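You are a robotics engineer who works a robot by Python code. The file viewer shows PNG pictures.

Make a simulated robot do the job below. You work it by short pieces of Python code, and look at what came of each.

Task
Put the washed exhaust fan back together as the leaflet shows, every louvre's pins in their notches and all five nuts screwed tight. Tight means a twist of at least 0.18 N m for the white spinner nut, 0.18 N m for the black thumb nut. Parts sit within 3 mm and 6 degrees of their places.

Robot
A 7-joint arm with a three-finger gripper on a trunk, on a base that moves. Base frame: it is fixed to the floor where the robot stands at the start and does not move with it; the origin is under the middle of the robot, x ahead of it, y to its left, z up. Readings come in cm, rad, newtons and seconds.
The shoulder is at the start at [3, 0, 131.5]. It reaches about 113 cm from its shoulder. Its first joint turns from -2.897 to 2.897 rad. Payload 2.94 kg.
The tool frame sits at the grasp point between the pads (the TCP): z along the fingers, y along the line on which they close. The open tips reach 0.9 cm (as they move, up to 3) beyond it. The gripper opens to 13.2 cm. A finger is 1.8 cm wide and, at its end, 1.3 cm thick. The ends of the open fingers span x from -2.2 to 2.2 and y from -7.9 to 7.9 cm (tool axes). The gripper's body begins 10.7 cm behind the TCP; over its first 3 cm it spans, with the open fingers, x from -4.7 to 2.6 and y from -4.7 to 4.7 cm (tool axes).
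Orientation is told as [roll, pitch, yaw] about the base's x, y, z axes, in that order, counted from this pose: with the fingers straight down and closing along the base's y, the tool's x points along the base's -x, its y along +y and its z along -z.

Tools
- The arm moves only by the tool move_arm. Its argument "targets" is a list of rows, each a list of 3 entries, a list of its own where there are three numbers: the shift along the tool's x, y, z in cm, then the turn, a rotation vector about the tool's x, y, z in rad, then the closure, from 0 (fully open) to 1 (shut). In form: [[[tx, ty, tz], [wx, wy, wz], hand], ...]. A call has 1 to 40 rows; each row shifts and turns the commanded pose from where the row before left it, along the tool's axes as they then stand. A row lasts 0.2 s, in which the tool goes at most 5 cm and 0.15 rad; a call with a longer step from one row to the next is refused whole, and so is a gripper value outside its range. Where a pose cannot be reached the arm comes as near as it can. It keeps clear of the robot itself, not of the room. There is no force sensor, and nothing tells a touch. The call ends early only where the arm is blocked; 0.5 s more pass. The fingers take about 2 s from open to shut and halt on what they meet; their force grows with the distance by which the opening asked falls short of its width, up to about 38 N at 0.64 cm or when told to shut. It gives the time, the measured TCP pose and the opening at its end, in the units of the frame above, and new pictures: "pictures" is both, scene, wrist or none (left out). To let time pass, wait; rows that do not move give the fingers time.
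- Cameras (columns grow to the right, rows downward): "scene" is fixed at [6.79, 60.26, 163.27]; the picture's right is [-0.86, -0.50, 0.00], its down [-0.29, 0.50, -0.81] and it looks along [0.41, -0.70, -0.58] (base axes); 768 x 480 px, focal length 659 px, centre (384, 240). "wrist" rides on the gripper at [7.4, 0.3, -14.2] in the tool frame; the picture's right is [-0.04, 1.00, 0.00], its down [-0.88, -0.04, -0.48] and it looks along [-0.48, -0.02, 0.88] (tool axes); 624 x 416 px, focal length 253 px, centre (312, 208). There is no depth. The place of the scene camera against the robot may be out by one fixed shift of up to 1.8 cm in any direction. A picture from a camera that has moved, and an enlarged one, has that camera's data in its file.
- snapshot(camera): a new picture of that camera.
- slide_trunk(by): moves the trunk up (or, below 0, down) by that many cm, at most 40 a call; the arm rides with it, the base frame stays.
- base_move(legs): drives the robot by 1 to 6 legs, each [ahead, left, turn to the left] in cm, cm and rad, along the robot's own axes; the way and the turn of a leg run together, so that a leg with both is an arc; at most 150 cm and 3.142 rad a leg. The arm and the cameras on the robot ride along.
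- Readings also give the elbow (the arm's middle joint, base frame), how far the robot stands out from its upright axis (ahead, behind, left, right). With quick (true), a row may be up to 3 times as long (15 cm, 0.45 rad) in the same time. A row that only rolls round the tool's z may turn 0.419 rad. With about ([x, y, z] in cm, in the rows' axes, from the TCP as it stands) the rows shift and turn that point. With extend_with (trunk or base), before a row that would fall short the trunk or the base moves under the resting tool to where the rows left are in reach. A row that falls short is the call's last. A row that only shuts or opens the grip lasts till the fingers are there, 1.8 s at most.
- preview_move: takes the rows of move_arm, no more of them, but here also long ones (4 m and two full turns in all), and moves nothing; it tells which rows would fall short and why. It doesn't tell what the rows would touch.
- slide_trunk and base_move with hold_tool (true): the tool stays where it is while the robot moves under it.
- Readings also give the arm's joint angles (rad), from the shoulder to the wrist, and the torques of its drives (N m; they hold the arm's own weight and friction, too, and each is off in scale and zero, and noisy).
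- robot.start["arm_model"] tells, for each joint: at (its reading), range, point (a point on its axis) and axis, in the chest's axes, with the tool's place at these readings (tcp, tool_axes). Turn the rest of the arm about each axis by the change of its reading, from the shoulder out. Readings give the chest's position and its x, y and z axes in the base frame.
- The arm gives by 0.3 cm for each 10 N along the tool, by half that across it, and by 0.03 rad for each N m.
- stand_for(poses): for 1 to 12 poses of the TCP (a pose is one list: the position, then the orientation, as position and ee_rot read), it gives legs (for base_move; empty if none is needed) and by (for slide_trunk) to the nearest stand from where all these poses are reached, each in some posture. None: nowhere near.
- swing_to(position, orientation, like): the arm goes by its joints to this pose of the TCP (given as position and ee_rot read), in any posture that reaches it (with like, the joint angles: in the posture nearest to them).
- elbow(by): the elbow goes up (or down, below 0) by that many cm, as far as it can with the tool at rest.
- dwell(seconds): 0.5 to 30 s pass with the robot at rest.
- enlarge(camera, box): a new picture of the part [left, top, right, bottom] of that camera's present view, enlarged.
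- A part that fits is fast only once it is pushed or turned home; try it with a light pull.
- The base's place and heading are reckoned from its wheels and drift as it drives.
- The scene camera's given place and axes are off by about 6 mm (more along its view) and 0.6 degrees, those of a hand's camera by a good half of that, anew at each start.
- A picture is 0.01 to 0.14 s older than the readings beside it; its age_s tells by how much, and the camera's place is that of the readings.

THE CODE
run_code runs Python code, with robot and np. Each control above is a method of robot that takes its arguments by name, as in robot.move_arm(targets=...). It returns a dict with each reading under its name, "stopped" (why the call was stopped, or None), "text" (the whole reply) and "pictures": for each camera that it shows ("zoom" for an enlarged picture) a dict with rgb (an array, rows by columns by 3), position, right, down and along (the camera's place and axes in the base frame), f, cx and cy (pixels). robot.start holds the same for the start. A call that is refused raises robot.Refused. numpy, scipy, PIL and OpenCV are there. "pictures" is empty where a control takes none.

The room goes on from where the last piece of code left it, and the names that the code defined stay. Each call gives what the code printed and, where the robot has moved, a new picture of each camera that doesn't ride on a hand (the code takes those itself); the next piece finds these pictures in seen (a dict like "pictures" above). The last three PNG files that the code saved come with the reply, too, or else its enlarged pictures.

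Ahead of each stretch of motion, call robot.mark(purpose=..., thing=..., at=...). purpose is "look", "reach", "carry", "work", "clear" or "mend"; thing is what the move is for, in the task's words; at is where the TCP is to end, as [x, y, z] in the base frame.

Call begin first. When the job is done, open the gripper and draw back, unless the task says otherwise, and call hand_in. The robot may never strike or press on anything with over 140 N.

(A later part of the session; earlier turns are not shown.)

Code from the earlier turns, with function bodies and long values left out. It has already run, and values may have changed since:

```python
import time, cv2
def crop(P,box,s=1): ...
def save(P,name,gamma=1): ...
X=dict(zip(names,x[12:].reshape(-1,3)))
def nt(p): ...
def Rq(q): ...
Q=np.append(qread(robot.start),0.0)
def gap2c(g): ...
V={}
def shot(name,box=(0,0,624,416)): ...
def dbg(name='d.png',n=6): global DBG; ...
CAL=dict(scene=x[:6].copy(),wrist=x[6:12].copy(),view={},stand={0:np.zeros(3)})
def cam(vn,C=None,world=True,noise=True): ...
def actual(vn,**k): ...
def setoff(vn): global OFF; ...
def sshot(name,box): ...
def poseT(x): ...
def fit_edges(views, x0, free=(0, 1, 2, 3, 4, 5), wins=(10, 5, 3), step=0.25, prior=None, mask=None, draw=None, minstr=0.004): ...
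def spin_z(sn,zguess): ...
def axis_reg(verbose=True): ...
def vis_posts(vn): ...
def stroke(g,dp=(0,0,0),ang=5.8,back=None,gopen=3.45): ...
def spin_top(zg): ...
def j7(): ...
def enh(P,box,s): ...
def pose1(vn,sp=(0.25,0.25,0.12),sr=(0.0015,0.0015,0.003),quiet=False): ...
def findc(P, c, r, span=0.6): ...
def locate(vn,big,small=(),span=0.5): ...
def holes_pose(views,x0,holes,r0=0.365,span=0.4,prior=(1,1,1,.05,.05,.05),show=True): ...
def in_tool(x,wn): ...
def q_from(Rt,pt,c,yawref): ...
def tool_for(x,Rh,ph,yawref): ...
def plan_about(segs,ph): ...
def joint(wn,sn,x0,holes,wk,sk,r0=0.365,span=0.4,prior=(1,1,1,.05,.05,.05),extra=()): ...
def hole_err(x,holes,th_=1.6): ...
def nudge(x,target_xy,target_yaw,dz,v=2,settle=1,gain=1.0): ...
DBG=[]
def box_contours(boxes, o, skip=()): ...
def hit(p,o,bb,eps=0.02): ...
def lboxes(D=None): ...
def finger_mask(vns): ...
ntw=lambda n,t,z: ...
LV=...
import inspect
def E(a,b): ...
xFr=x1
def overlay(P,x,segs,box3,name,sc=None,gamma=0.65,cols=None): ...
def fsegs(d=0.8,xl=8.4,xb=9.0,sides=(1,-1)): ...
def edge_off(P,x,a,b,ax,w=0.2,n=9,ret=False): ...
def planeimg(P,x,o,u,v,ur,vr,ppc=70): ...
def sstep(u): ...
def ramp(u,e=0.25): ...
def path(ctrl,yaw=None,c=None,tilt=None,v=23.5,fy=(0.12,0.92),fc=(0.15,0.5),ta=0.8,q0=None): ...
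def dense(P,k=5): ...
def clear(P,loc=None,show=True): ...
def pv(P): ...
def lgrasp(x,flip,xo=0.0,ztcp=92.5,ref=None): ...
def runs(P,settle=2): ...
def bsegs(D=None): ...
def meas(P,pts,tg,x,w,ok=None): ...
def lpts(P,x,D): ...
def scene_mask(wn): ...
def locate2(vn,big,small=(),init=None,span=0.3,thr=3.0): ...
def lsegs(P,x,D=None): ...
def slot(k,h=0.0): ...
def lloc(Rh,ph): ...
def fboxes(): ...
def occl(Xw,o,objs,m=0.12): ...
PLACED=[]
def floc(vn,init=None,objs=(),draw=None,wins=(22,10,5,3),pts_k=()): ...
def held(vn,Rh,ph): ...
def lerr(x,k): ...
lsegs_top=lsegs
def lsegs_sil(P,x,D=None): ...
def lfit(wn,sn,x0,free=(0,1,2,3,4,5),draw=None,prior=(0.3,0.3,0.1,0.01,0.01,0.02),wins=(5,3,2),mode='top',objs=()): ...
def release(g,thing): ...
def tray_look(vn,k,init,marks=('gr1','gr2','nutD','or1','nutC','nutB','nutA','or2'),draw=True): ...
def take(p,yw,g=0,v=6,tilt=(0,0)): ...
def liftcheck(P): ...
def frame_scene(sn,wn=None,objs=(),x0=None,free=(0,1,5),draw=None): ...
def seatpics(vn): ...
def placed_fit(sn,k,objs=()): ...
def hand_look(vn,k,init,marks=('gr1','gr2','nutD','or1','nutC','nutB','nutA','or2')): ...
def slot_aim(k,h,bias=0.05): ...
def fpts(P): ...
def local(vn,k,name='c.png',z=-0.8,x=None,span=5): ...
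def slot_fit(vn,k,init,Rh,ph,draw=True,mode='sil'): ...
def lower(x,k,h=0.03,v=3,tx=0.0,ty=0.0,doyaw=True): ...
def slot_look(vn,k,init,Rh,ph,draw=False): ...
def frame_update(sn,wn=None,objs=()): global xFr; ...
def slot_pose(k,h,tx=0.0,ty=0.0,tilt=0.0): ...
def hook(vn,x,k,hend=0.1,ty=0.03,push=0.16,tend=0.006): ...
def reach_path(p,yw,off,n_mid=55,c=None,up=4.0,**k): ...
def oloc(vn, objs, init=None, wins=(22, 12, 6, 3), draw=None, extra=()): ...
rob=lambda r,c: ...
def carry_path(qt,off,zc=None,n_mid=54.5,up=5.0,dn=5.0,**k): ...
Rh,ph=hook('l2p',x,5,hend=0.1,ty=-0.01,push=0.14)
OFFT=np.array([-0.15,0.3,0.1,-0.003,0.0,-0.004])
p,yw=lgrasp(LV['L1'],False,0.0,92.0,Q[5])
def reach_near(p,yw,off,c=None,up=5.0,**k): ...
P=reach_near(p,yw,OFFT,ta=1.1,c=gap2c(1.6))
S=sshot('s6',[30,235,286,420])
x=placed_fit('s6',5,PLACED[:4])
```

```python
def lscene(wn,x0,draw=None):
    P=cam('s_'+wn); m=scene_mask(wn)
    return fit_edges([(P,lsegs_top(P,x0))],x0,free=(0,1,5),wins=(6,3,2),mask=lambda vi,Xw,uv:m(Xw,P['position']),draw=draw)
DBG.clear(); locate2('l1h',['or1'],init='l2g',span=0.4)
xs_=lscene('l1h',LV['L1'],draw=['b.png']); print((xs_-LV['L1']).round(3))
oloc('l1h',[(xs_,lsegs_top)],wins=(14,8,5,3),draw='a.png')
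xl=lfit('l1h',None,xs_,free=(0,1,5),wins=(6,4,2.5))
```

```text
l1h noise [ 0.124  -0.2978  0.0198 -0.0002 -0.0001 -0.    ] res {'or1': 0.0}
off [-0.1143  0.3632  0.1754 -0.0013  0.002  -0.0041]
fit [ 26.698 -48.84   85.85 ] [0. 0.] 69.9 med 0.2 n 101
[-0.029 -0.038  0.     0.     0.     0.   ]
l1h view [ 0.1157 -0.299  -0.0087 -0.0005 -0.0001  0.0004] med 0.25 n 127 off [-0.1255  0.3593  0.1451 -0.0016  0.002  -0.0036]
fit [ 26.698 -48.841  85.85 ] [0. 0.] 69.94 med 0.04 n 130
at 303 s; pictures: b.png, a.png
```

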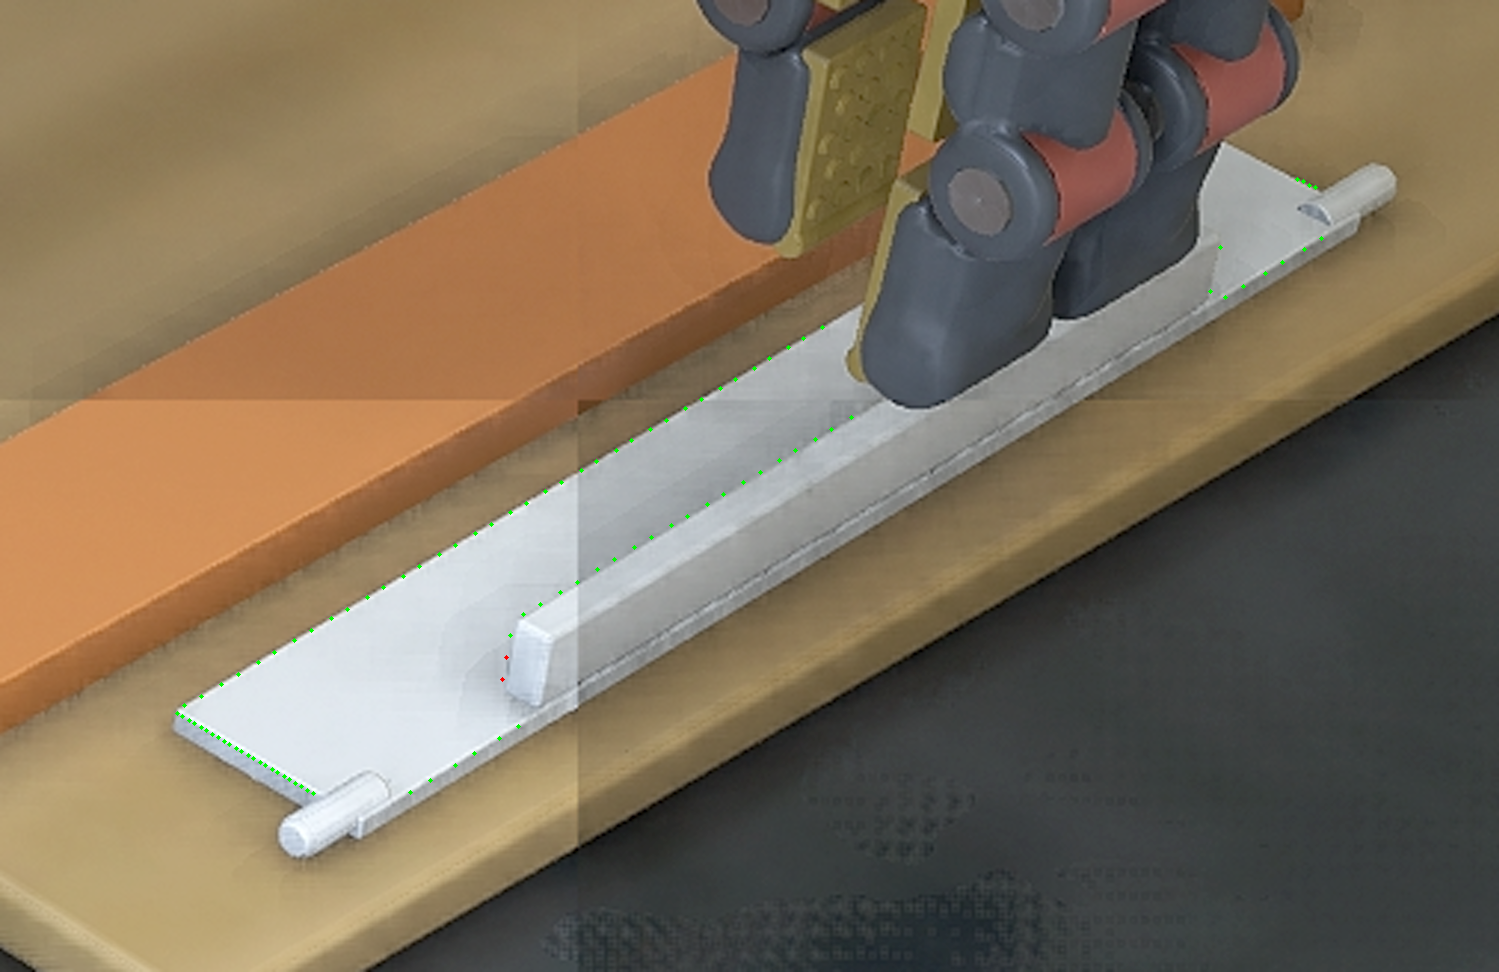

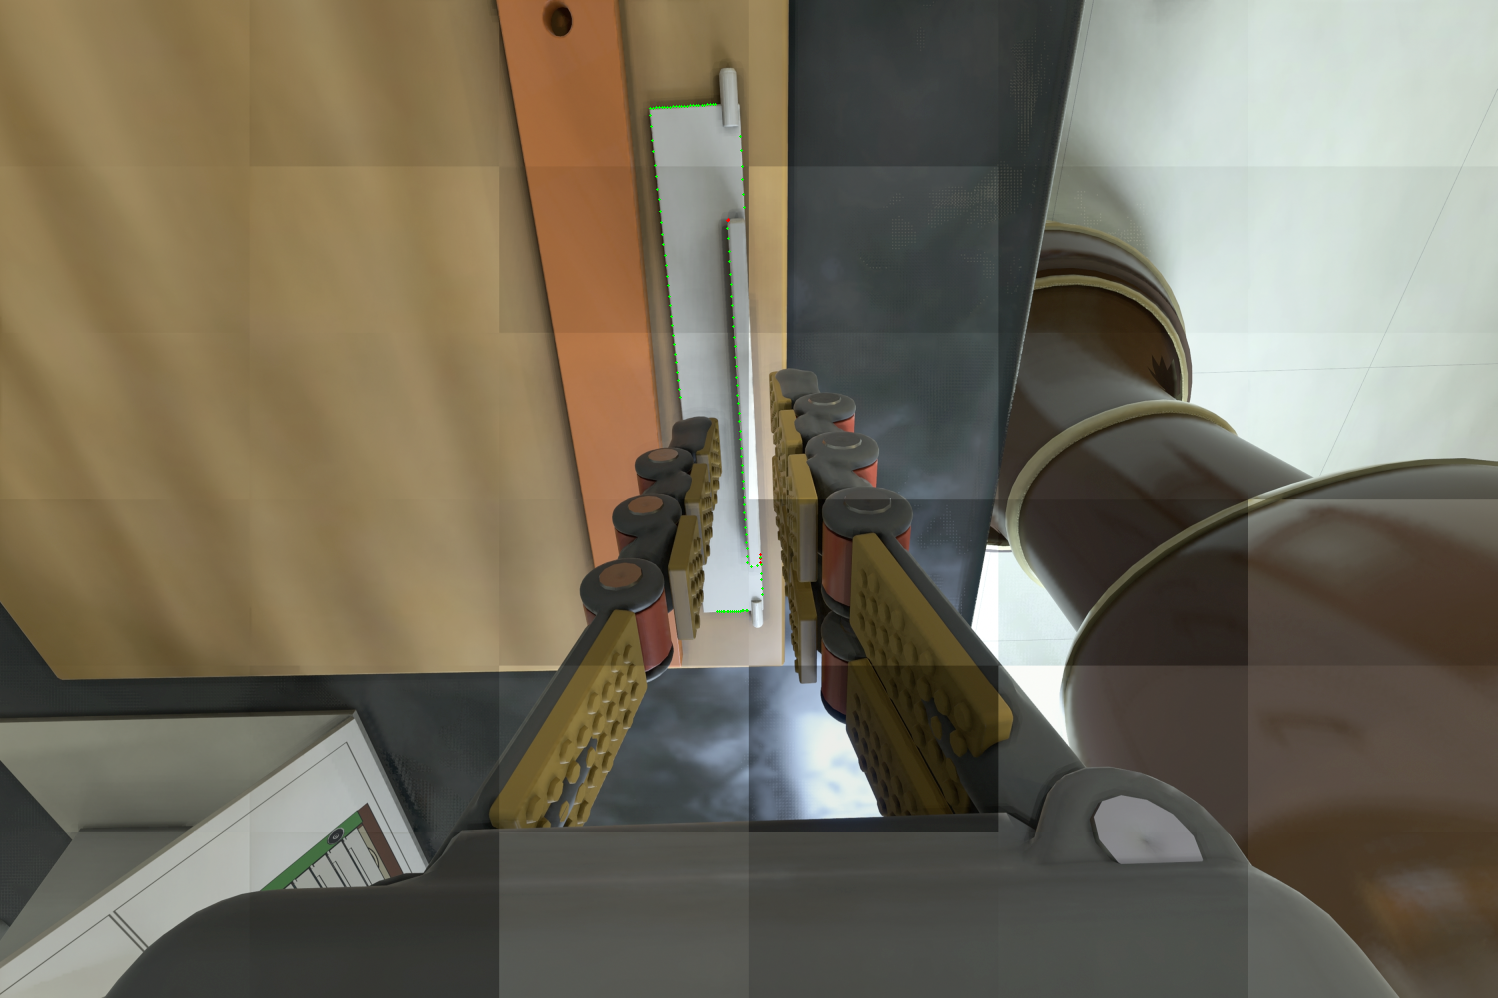

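```python
LV['L1']=xl; setoff('l1h')
p,yw=lgrasp(LV['L1'],False,0.0,89.25,Q[5]); take(p,yw)
shot('l1g'); sshot('s_l1g',[440,160,696,320]); CAL['view']['l1g']=CAL['view']['l1h'].copy()
xs_=lscene('l1g',LV['L1'],draw=['b.png'])
oloc('l1g',[(xs_,lsegs_top)],wins=(18,10,5,3),draw='a.png')
x=lfit('l1g',None,xs_,free=(0,1,5),wins=(6,3,2)); Rh,ph=in_tool(x,'l1g'); print(ph.round(3),Rh.round(4).tolist(),actual('l1g').round(3))
OFFH=np.array([0.26,0.0,-0.17,-0.006,0.003,-0.002]); OFF=OFFH.copy()
qt=tool_for(slot_pose(4,1.95,-0.08,0.0,0.03),Rh,ph,np.radians(-100)); print(qt.round(3),nt(qt[:3]))
q=Q[:3]; pe=qt[:3]-OFFH[:3]
P=path([q+[0,0,3],q+[0,0,6.5],ntw(46,-18,99.5),ntw(51,4,101.3),ntw(56,23,101.9),pe+[0,0,5],pe+[0,0,2.5],pe],yaw=qt[5]-OFFH[5],tilt=qt[3:5]-OFFH[3:5],ta=1.2,fy=(0.12,0.85)); clear(P,lloc(Rh,ph)); liftcheck(P); pv(P)
```

```text
OFF [-0.1255  0.3593  0.1451 -0.0016  0.002  -0.0036]
corr [-0.05 -0.1  -2.8 ] 0.0004
t 305.6 pos [ 26.74 -48.61  89.25] err [-0.07  0.59  0.15] [-0.0019  0.0043 -0.0073] gap 0.49 stop None
   J [1.0, 0.267, 0.771, 1.67, 0.002, 0.429, -2.225] tau [1.55, -25.24, -19.57, -8.09, 0.04, 0.09, -0.12] chest [-1.96, -7.77, 122.66]
fit [ 26.747 -48.871  85.85 ] [0. 0.] 69.91 med 0.17 n 89
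l1g view [ 0.0093 -0.265  -0.1149 -0.0003 -0.0001  0.0008] med 0.25 n 92 off [-0.098   0.3411  0.0587  0.0005  0.0041 -0.0041]
fit [ 26.748 -48.872  85.85 ] [0. 0.] 69.9 med 0.23 n 95
[ 0.008 -0.044  3.313] [[-1.0, -0.0002, -0.0012], [-0.0002, 1.0, 0.0026], [0.0012, 0.0026, -1.0]] [ 26.716 -48.855  89.164   0.002   0.002   1.22 ]
[77.661 12.816 98.193  0.026 -0.008 -1.754  1.   ] [67.91 39.8  98.19]
33 rows; leaflet 4.45 studs {'sFL': 6.11, 'sNL': 10.12, 'sFR': 1.86, 'sNR': 3.28}
[[42.7, -36.3, 89.2, 70.1], [42.7, -36.3, 90.3, 70.1], [42.8, -35.5, 93.7, 69.6], [43.8, -30.3, 96.5, 59.8], [45.0, -23.6, 98.1, 43.2], [46.4, -16.7, 99.2, 26.6], [47.9, -9.8, 100.1, 9.9], [49.5, -2.9, 100.7, -6.7], [51.1, 4.0, 101.1, -23.4], [52.9, 10.8, 101.5, -40.0], [55.0, 17.6, 101.8, -56.7], [57.8, 24.1, 102.1, -73.4], [61.3, 30.2, 102.5, -89.9], [65.0, 35.9, 102.6, -99.8], [67.5, 39.5, 100.9, -100.4], [67.7, 39.7, 98.7, -100.4], [67.7, 39.7, 98.4, -100.4]]
at + 1.5 lateral 0.04 yaw -0.0
at + 3 lateral 0.34 yaw -0.003
every row is in reach
at 306 s; pictures: scene, b.png, a.png
```

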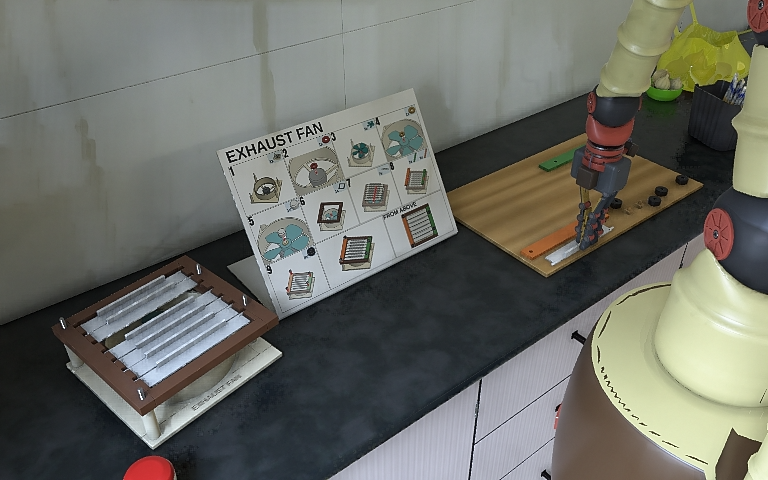

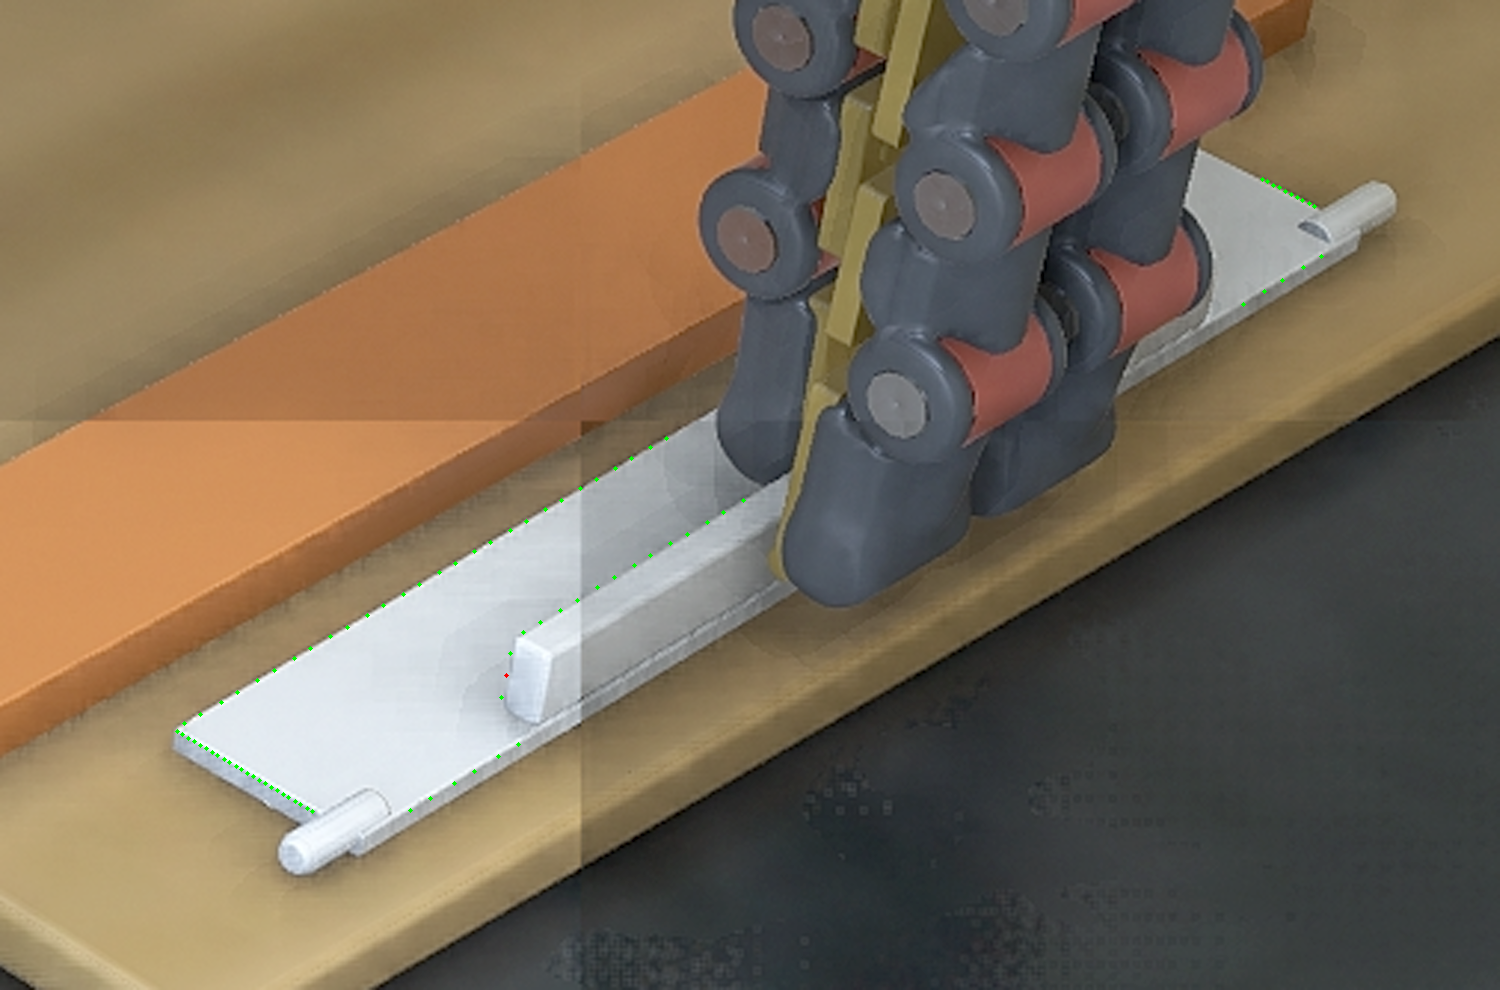

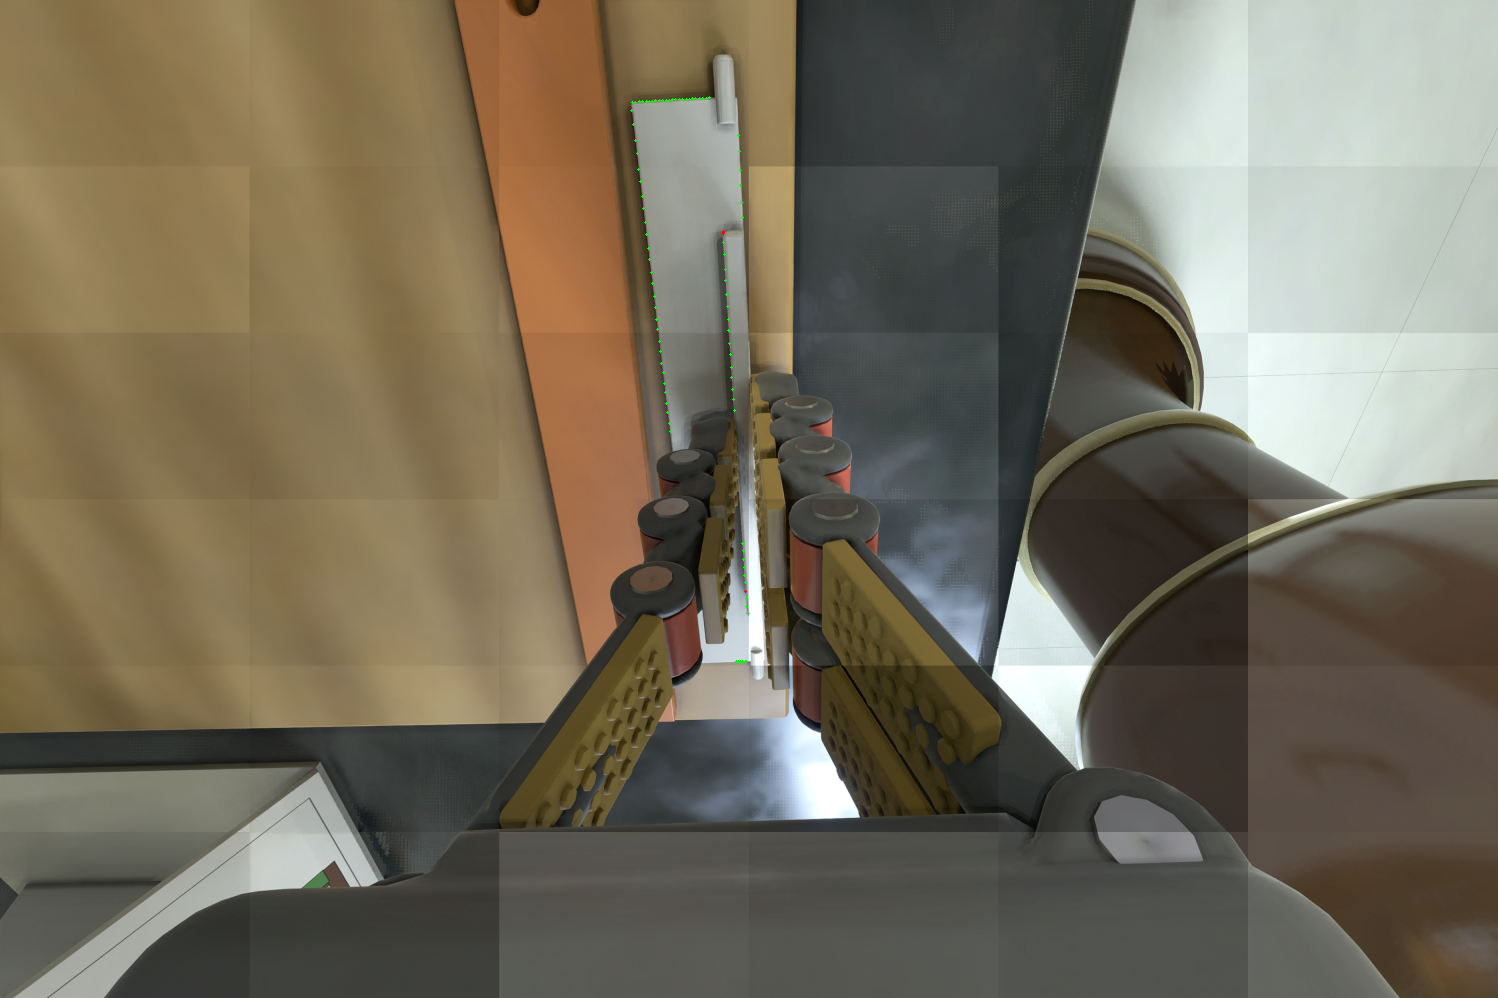

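```python
robot.mark(purpose='carry',thing='louvre',at=[float(qt[0]),float(qt[1]),float(qt[2]-1.85)])
runs(P)
x1,x=slot_look('l1p',4,'l2p',Rh,ph,draw=True)
```

```text
t 313.5 pos [77.93 12.83 98.1 ] err [ 0.53  0.01 -0.26] [-0.0063 -0.0008 -0.0124] gap 0.49 stop None
   J [-0.255, 0.904, 0.291, 0.852, 0.028, 1.068, 1.998] tau [1.5, -41.25, -25.64, -14.01, 0.09, -0.02, -0.1] chest [-1.53, -7.26, 122.67]
l1p view [-0.0032 -0.1671  0.0978 -0.0017 -0.0001 -0.0005] med 0.18 n 199 off [ 0.3313 -0.0823 -0.1951 -0.0063 -0.0039 -0.0095]
fit [77.739 12.828 94.856] [ 0.0278 -0.013 ] -100.9 med 0.25 n 96
   left pin [0.    0.176 2.216]
   right pin [-0.009  0.042  1.633]
   plate edge [-0.021  0.109  1.91 ]
fit [77.741 12.823 94.887] [ 0.0303 -0.0121] -100.91 med 0.22 n 215
   left pin [0.006 0.18  2.268]
   right pin [-0.005  0.044  1.644]
   plate edge [-0.017  0.112  1.944]
in hand [-0.004 -0.041  3.282]
at 313 s; pictures: scene, a.png, b.png, c.png
```

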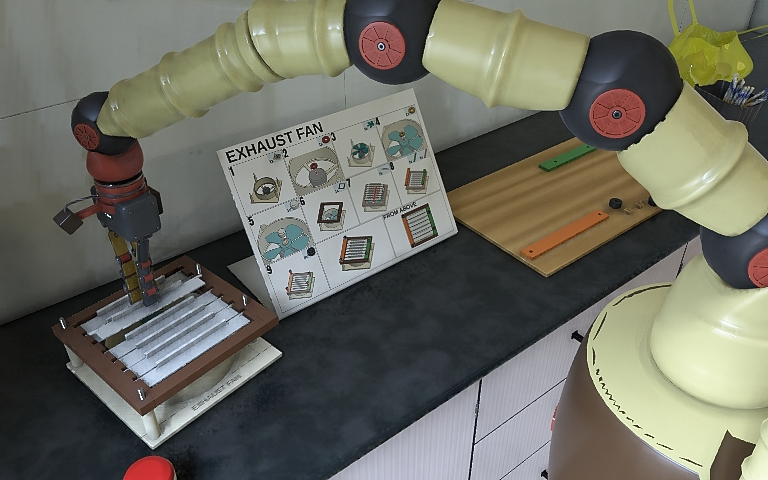

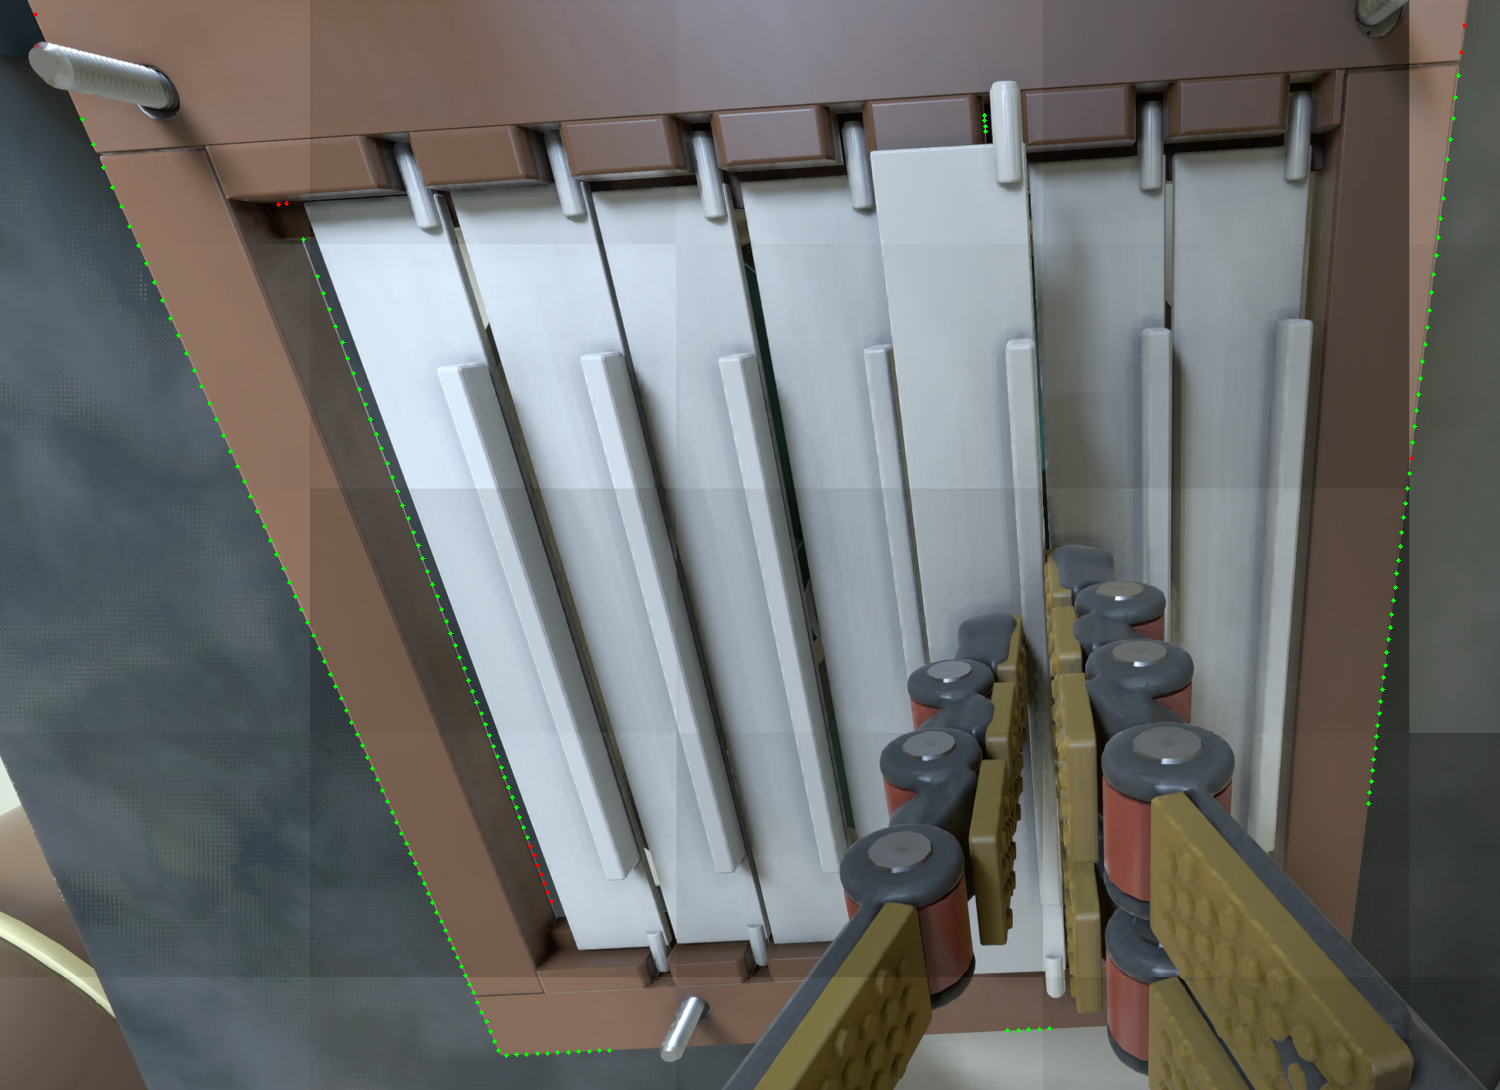

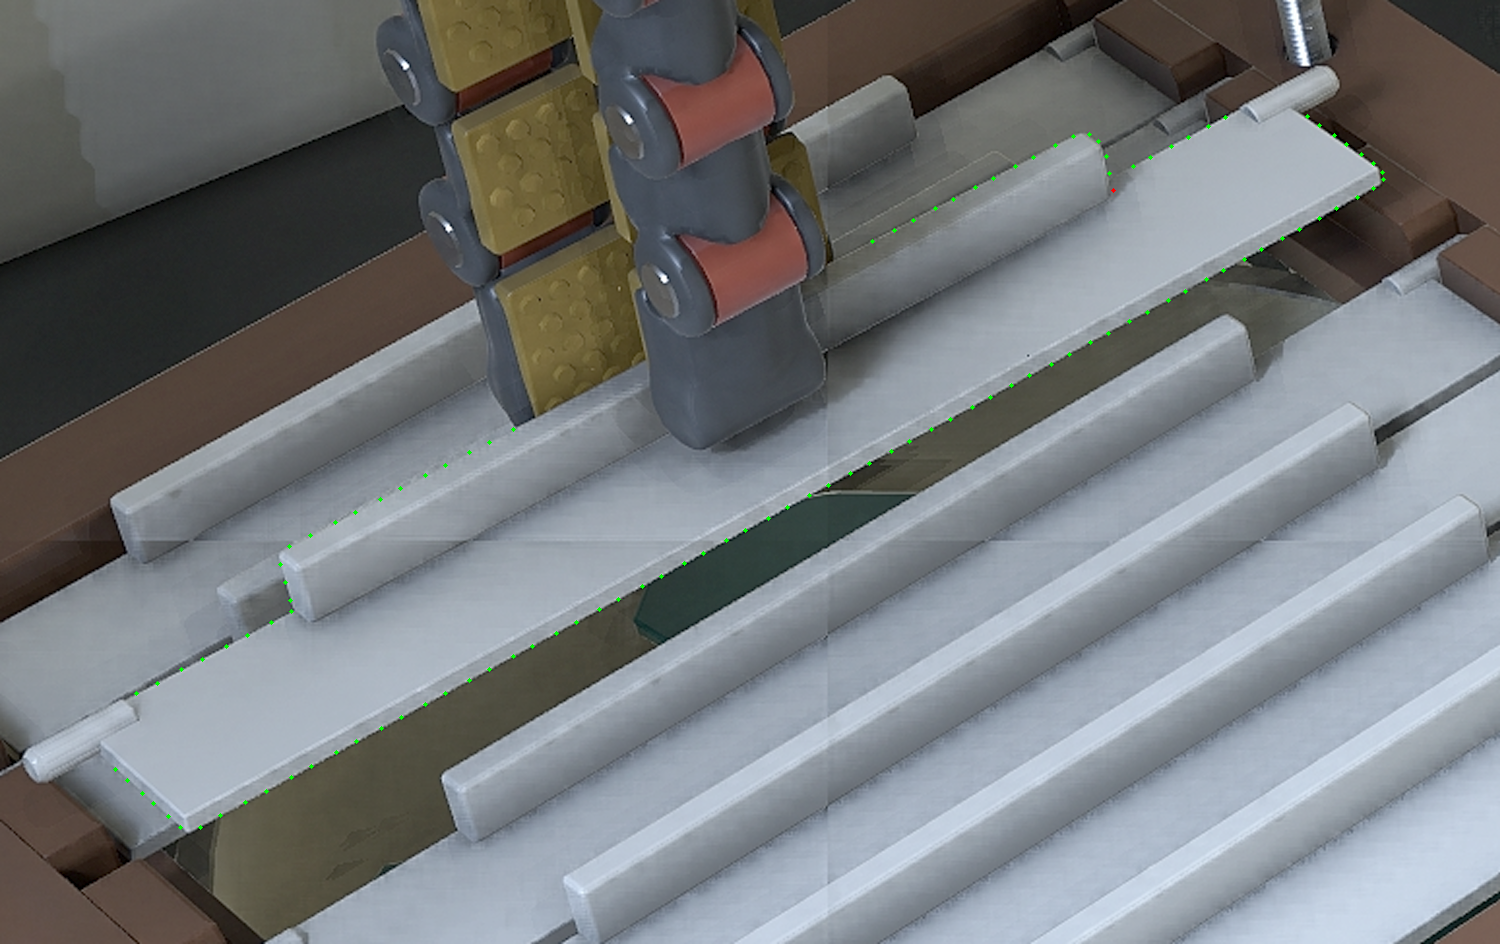

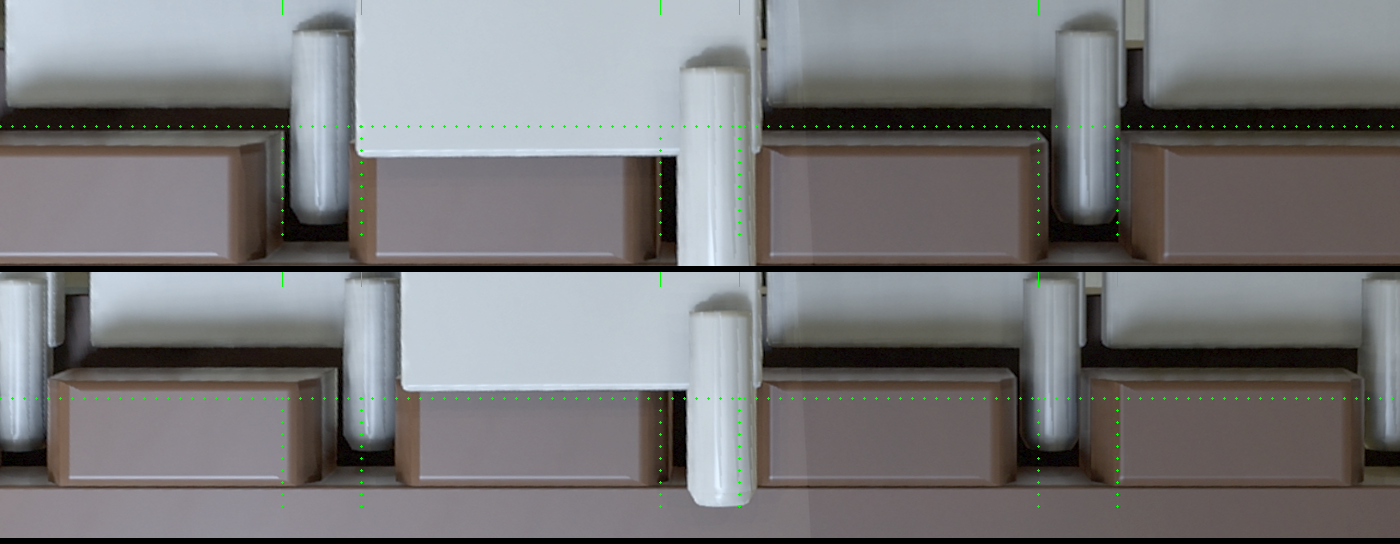

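```python
xm=x.copy(); xm[:3]+=poseT(xFr)[0]@[0.03,0,-0.015]
Rh0,ph0=in_tool(x,'l1p'); hook('l1p',xm,4,hend=0.1,ty=-0.01,push=0.14); Rh,ph=Rh0,ph0
x1,x=slot_look('l1d',4,'l1p',Rh,ph); save(crop(V['s_l1d'],[100,100,1536,1120],1.0),'b.png',0.8)
```

```text
OFF [ 0.3313 -0.0823 -0.1951 -0.0063 -0.0039 -0.0095]
tilt 0.0332 d [0.03  0.112 1.941] dyaw 0.0073
t 315.6 pos [77.82 12.89 96.45] err [ 0.52  0.01 -0.07] [-0.0037  0.0062 -0.0127] gap 0.49 stop None
   J [-0.265, 0.942, 0.286, 0.829, 0.002, 1.077, 2.012] tau [1.24, -42.06, -25.62, -13.71, 0.07, -0.01, -0.07] chest [-1.51, -7.23, 122.67]
change of error [-0.005 -0.001  0.191  0.003  0.007 -0.   ]
l1d view [-0.0616 -0.1366  0.0856 -0.0007 -0.0013  0.0015] med 0.07 n 144 off [ 0.4151 -0.0457 -0.1335 -0.0069  0.0035 -0.0093]
fit [77.677 12.829 93.107] [0.003  0.0003] -100.49 med 0.24 n 96
   left pin [0.004 0.047 0.214]
   right pin [0.004 0.047 0.138]
   plate edge [0.004 0.047 0.18 ]
fit [77.666 12.835 93.06 ] [0.0019 0.0092] -100.51 med 0.19 n 168
   left pin [0.    0.037 0.141]
   right pin [0.    0.031 0.116]
   plate edge [-0.001  0.034  0.152]
in hand [-0.002 -0.056  3.329]
at 316 s; pictures: scene, c.png, b.png
```

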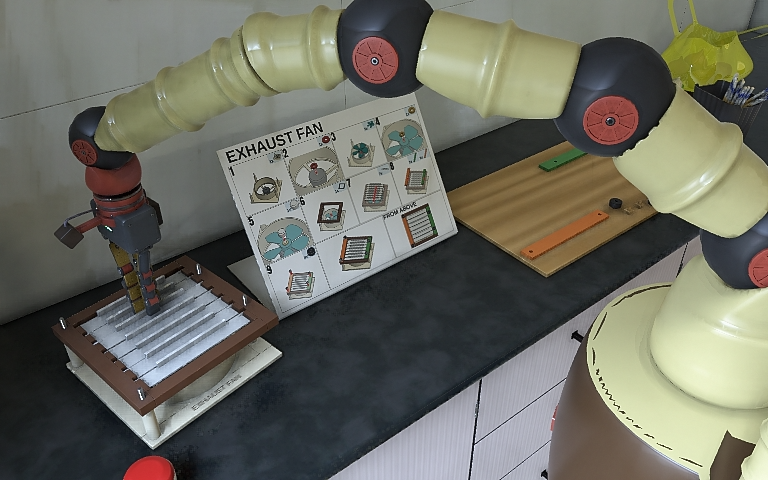

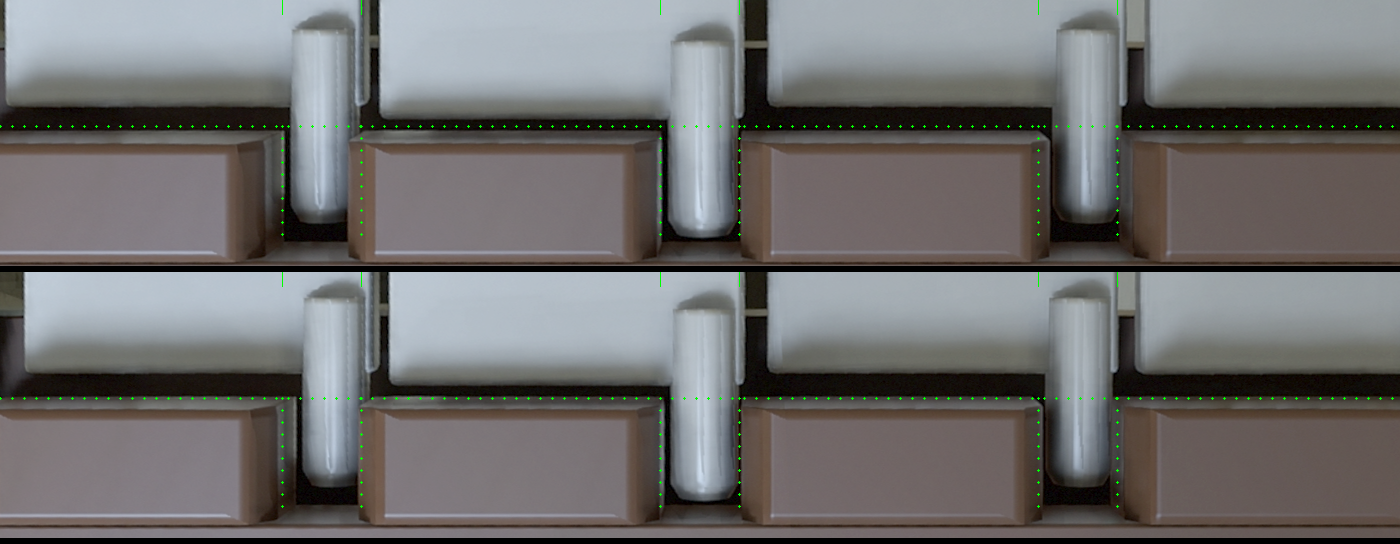

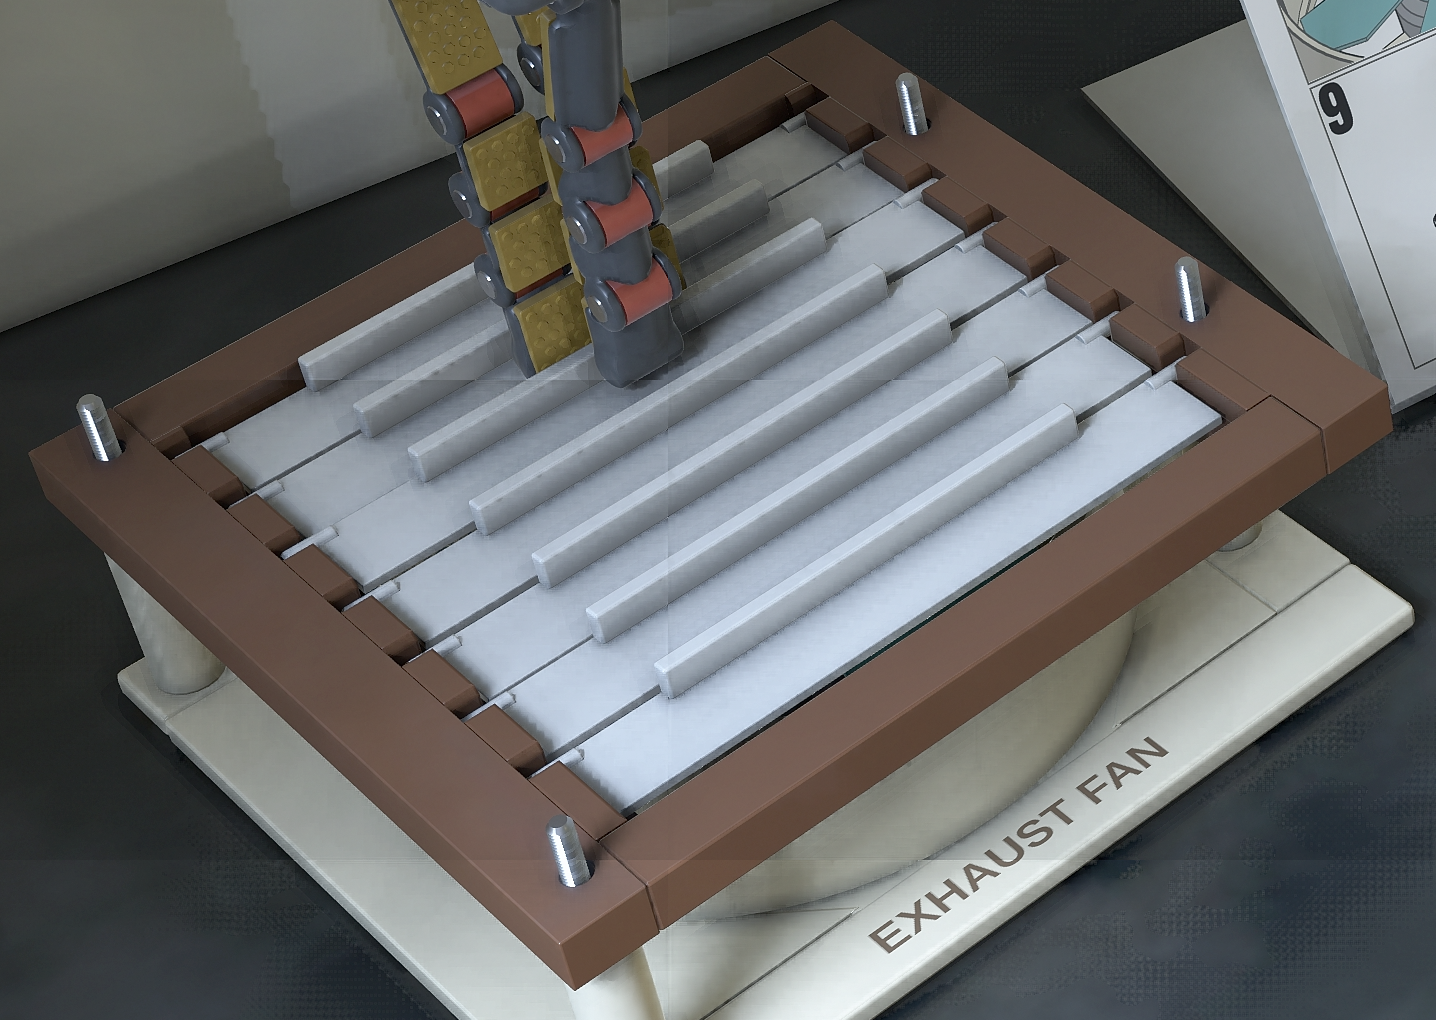

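```python
def spose(a,b): c=(X[a]+X[b])/2; d=X[a]-X[b]; return np.array([c[0],c[1],c[2],0,0,np.arctan2(d[1],d[0])]),np.linalg.norm(d)
xG,dG=spose('gr1','gr2'); xO,dO=spose('or2','or1'); print(xG,dG,np.degrees(xG[5]),xO,dO,np.degrees(xO[5]))
ims=[]
for vn,x in [('l5h',xG),('l4h',xG),('s_l1h',xO),('l1h',xO),('s_l2h',xG)]:
    im=planeimg(cam(vn),x,[0,0,0],[1,0,0],[0,1,0],(-13,13),(-2.0,2.0),56).copy()
    for u in(-12,-10,10,12): cv2.line(im,(int((u+13)*56),0),(int((u+13)*56),20),(255,0,255),1)
    for v in(-1.5,0,1.5):
        for u in range(0,im.shape[1],14): cv2.circle(im,(u,int((v+2)*56)),1,(255,0,255),-1)
    ims+=[im,np.zeros((4,im.shape[1],3),np.uint8)]
save(np.vstack(ims),'a.png',0.85)
L1_=robot.enlarge(camera='scene',box=[385,145,465,255])['pictures']['zoom']; save(crop(L1_,[0,0,L1_['rgb'].shape[1],L1_['rgb'].shape[0]],2),'b.png')
L2_=robot.enlarge(camera='scene',box=[270,225,390,310])['pictures']['zoom']; save(crop(L2_,[0,0,L2_['rgb'].shape[1],L2_['rgb'].shape[0]],2),'c.png')
```

```text
[ 40.10165382 -83.58733558  86.63424019   0.           0.           1.19458224] 12.00838884326801 68.44452066761092 [ 30.86792551 -50.80179476  86.63317055   0.           0.           1.19455202] 21.02252496938434 68.44278927054741
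at 316 s; pictures: a.png, b.png, c.png
```

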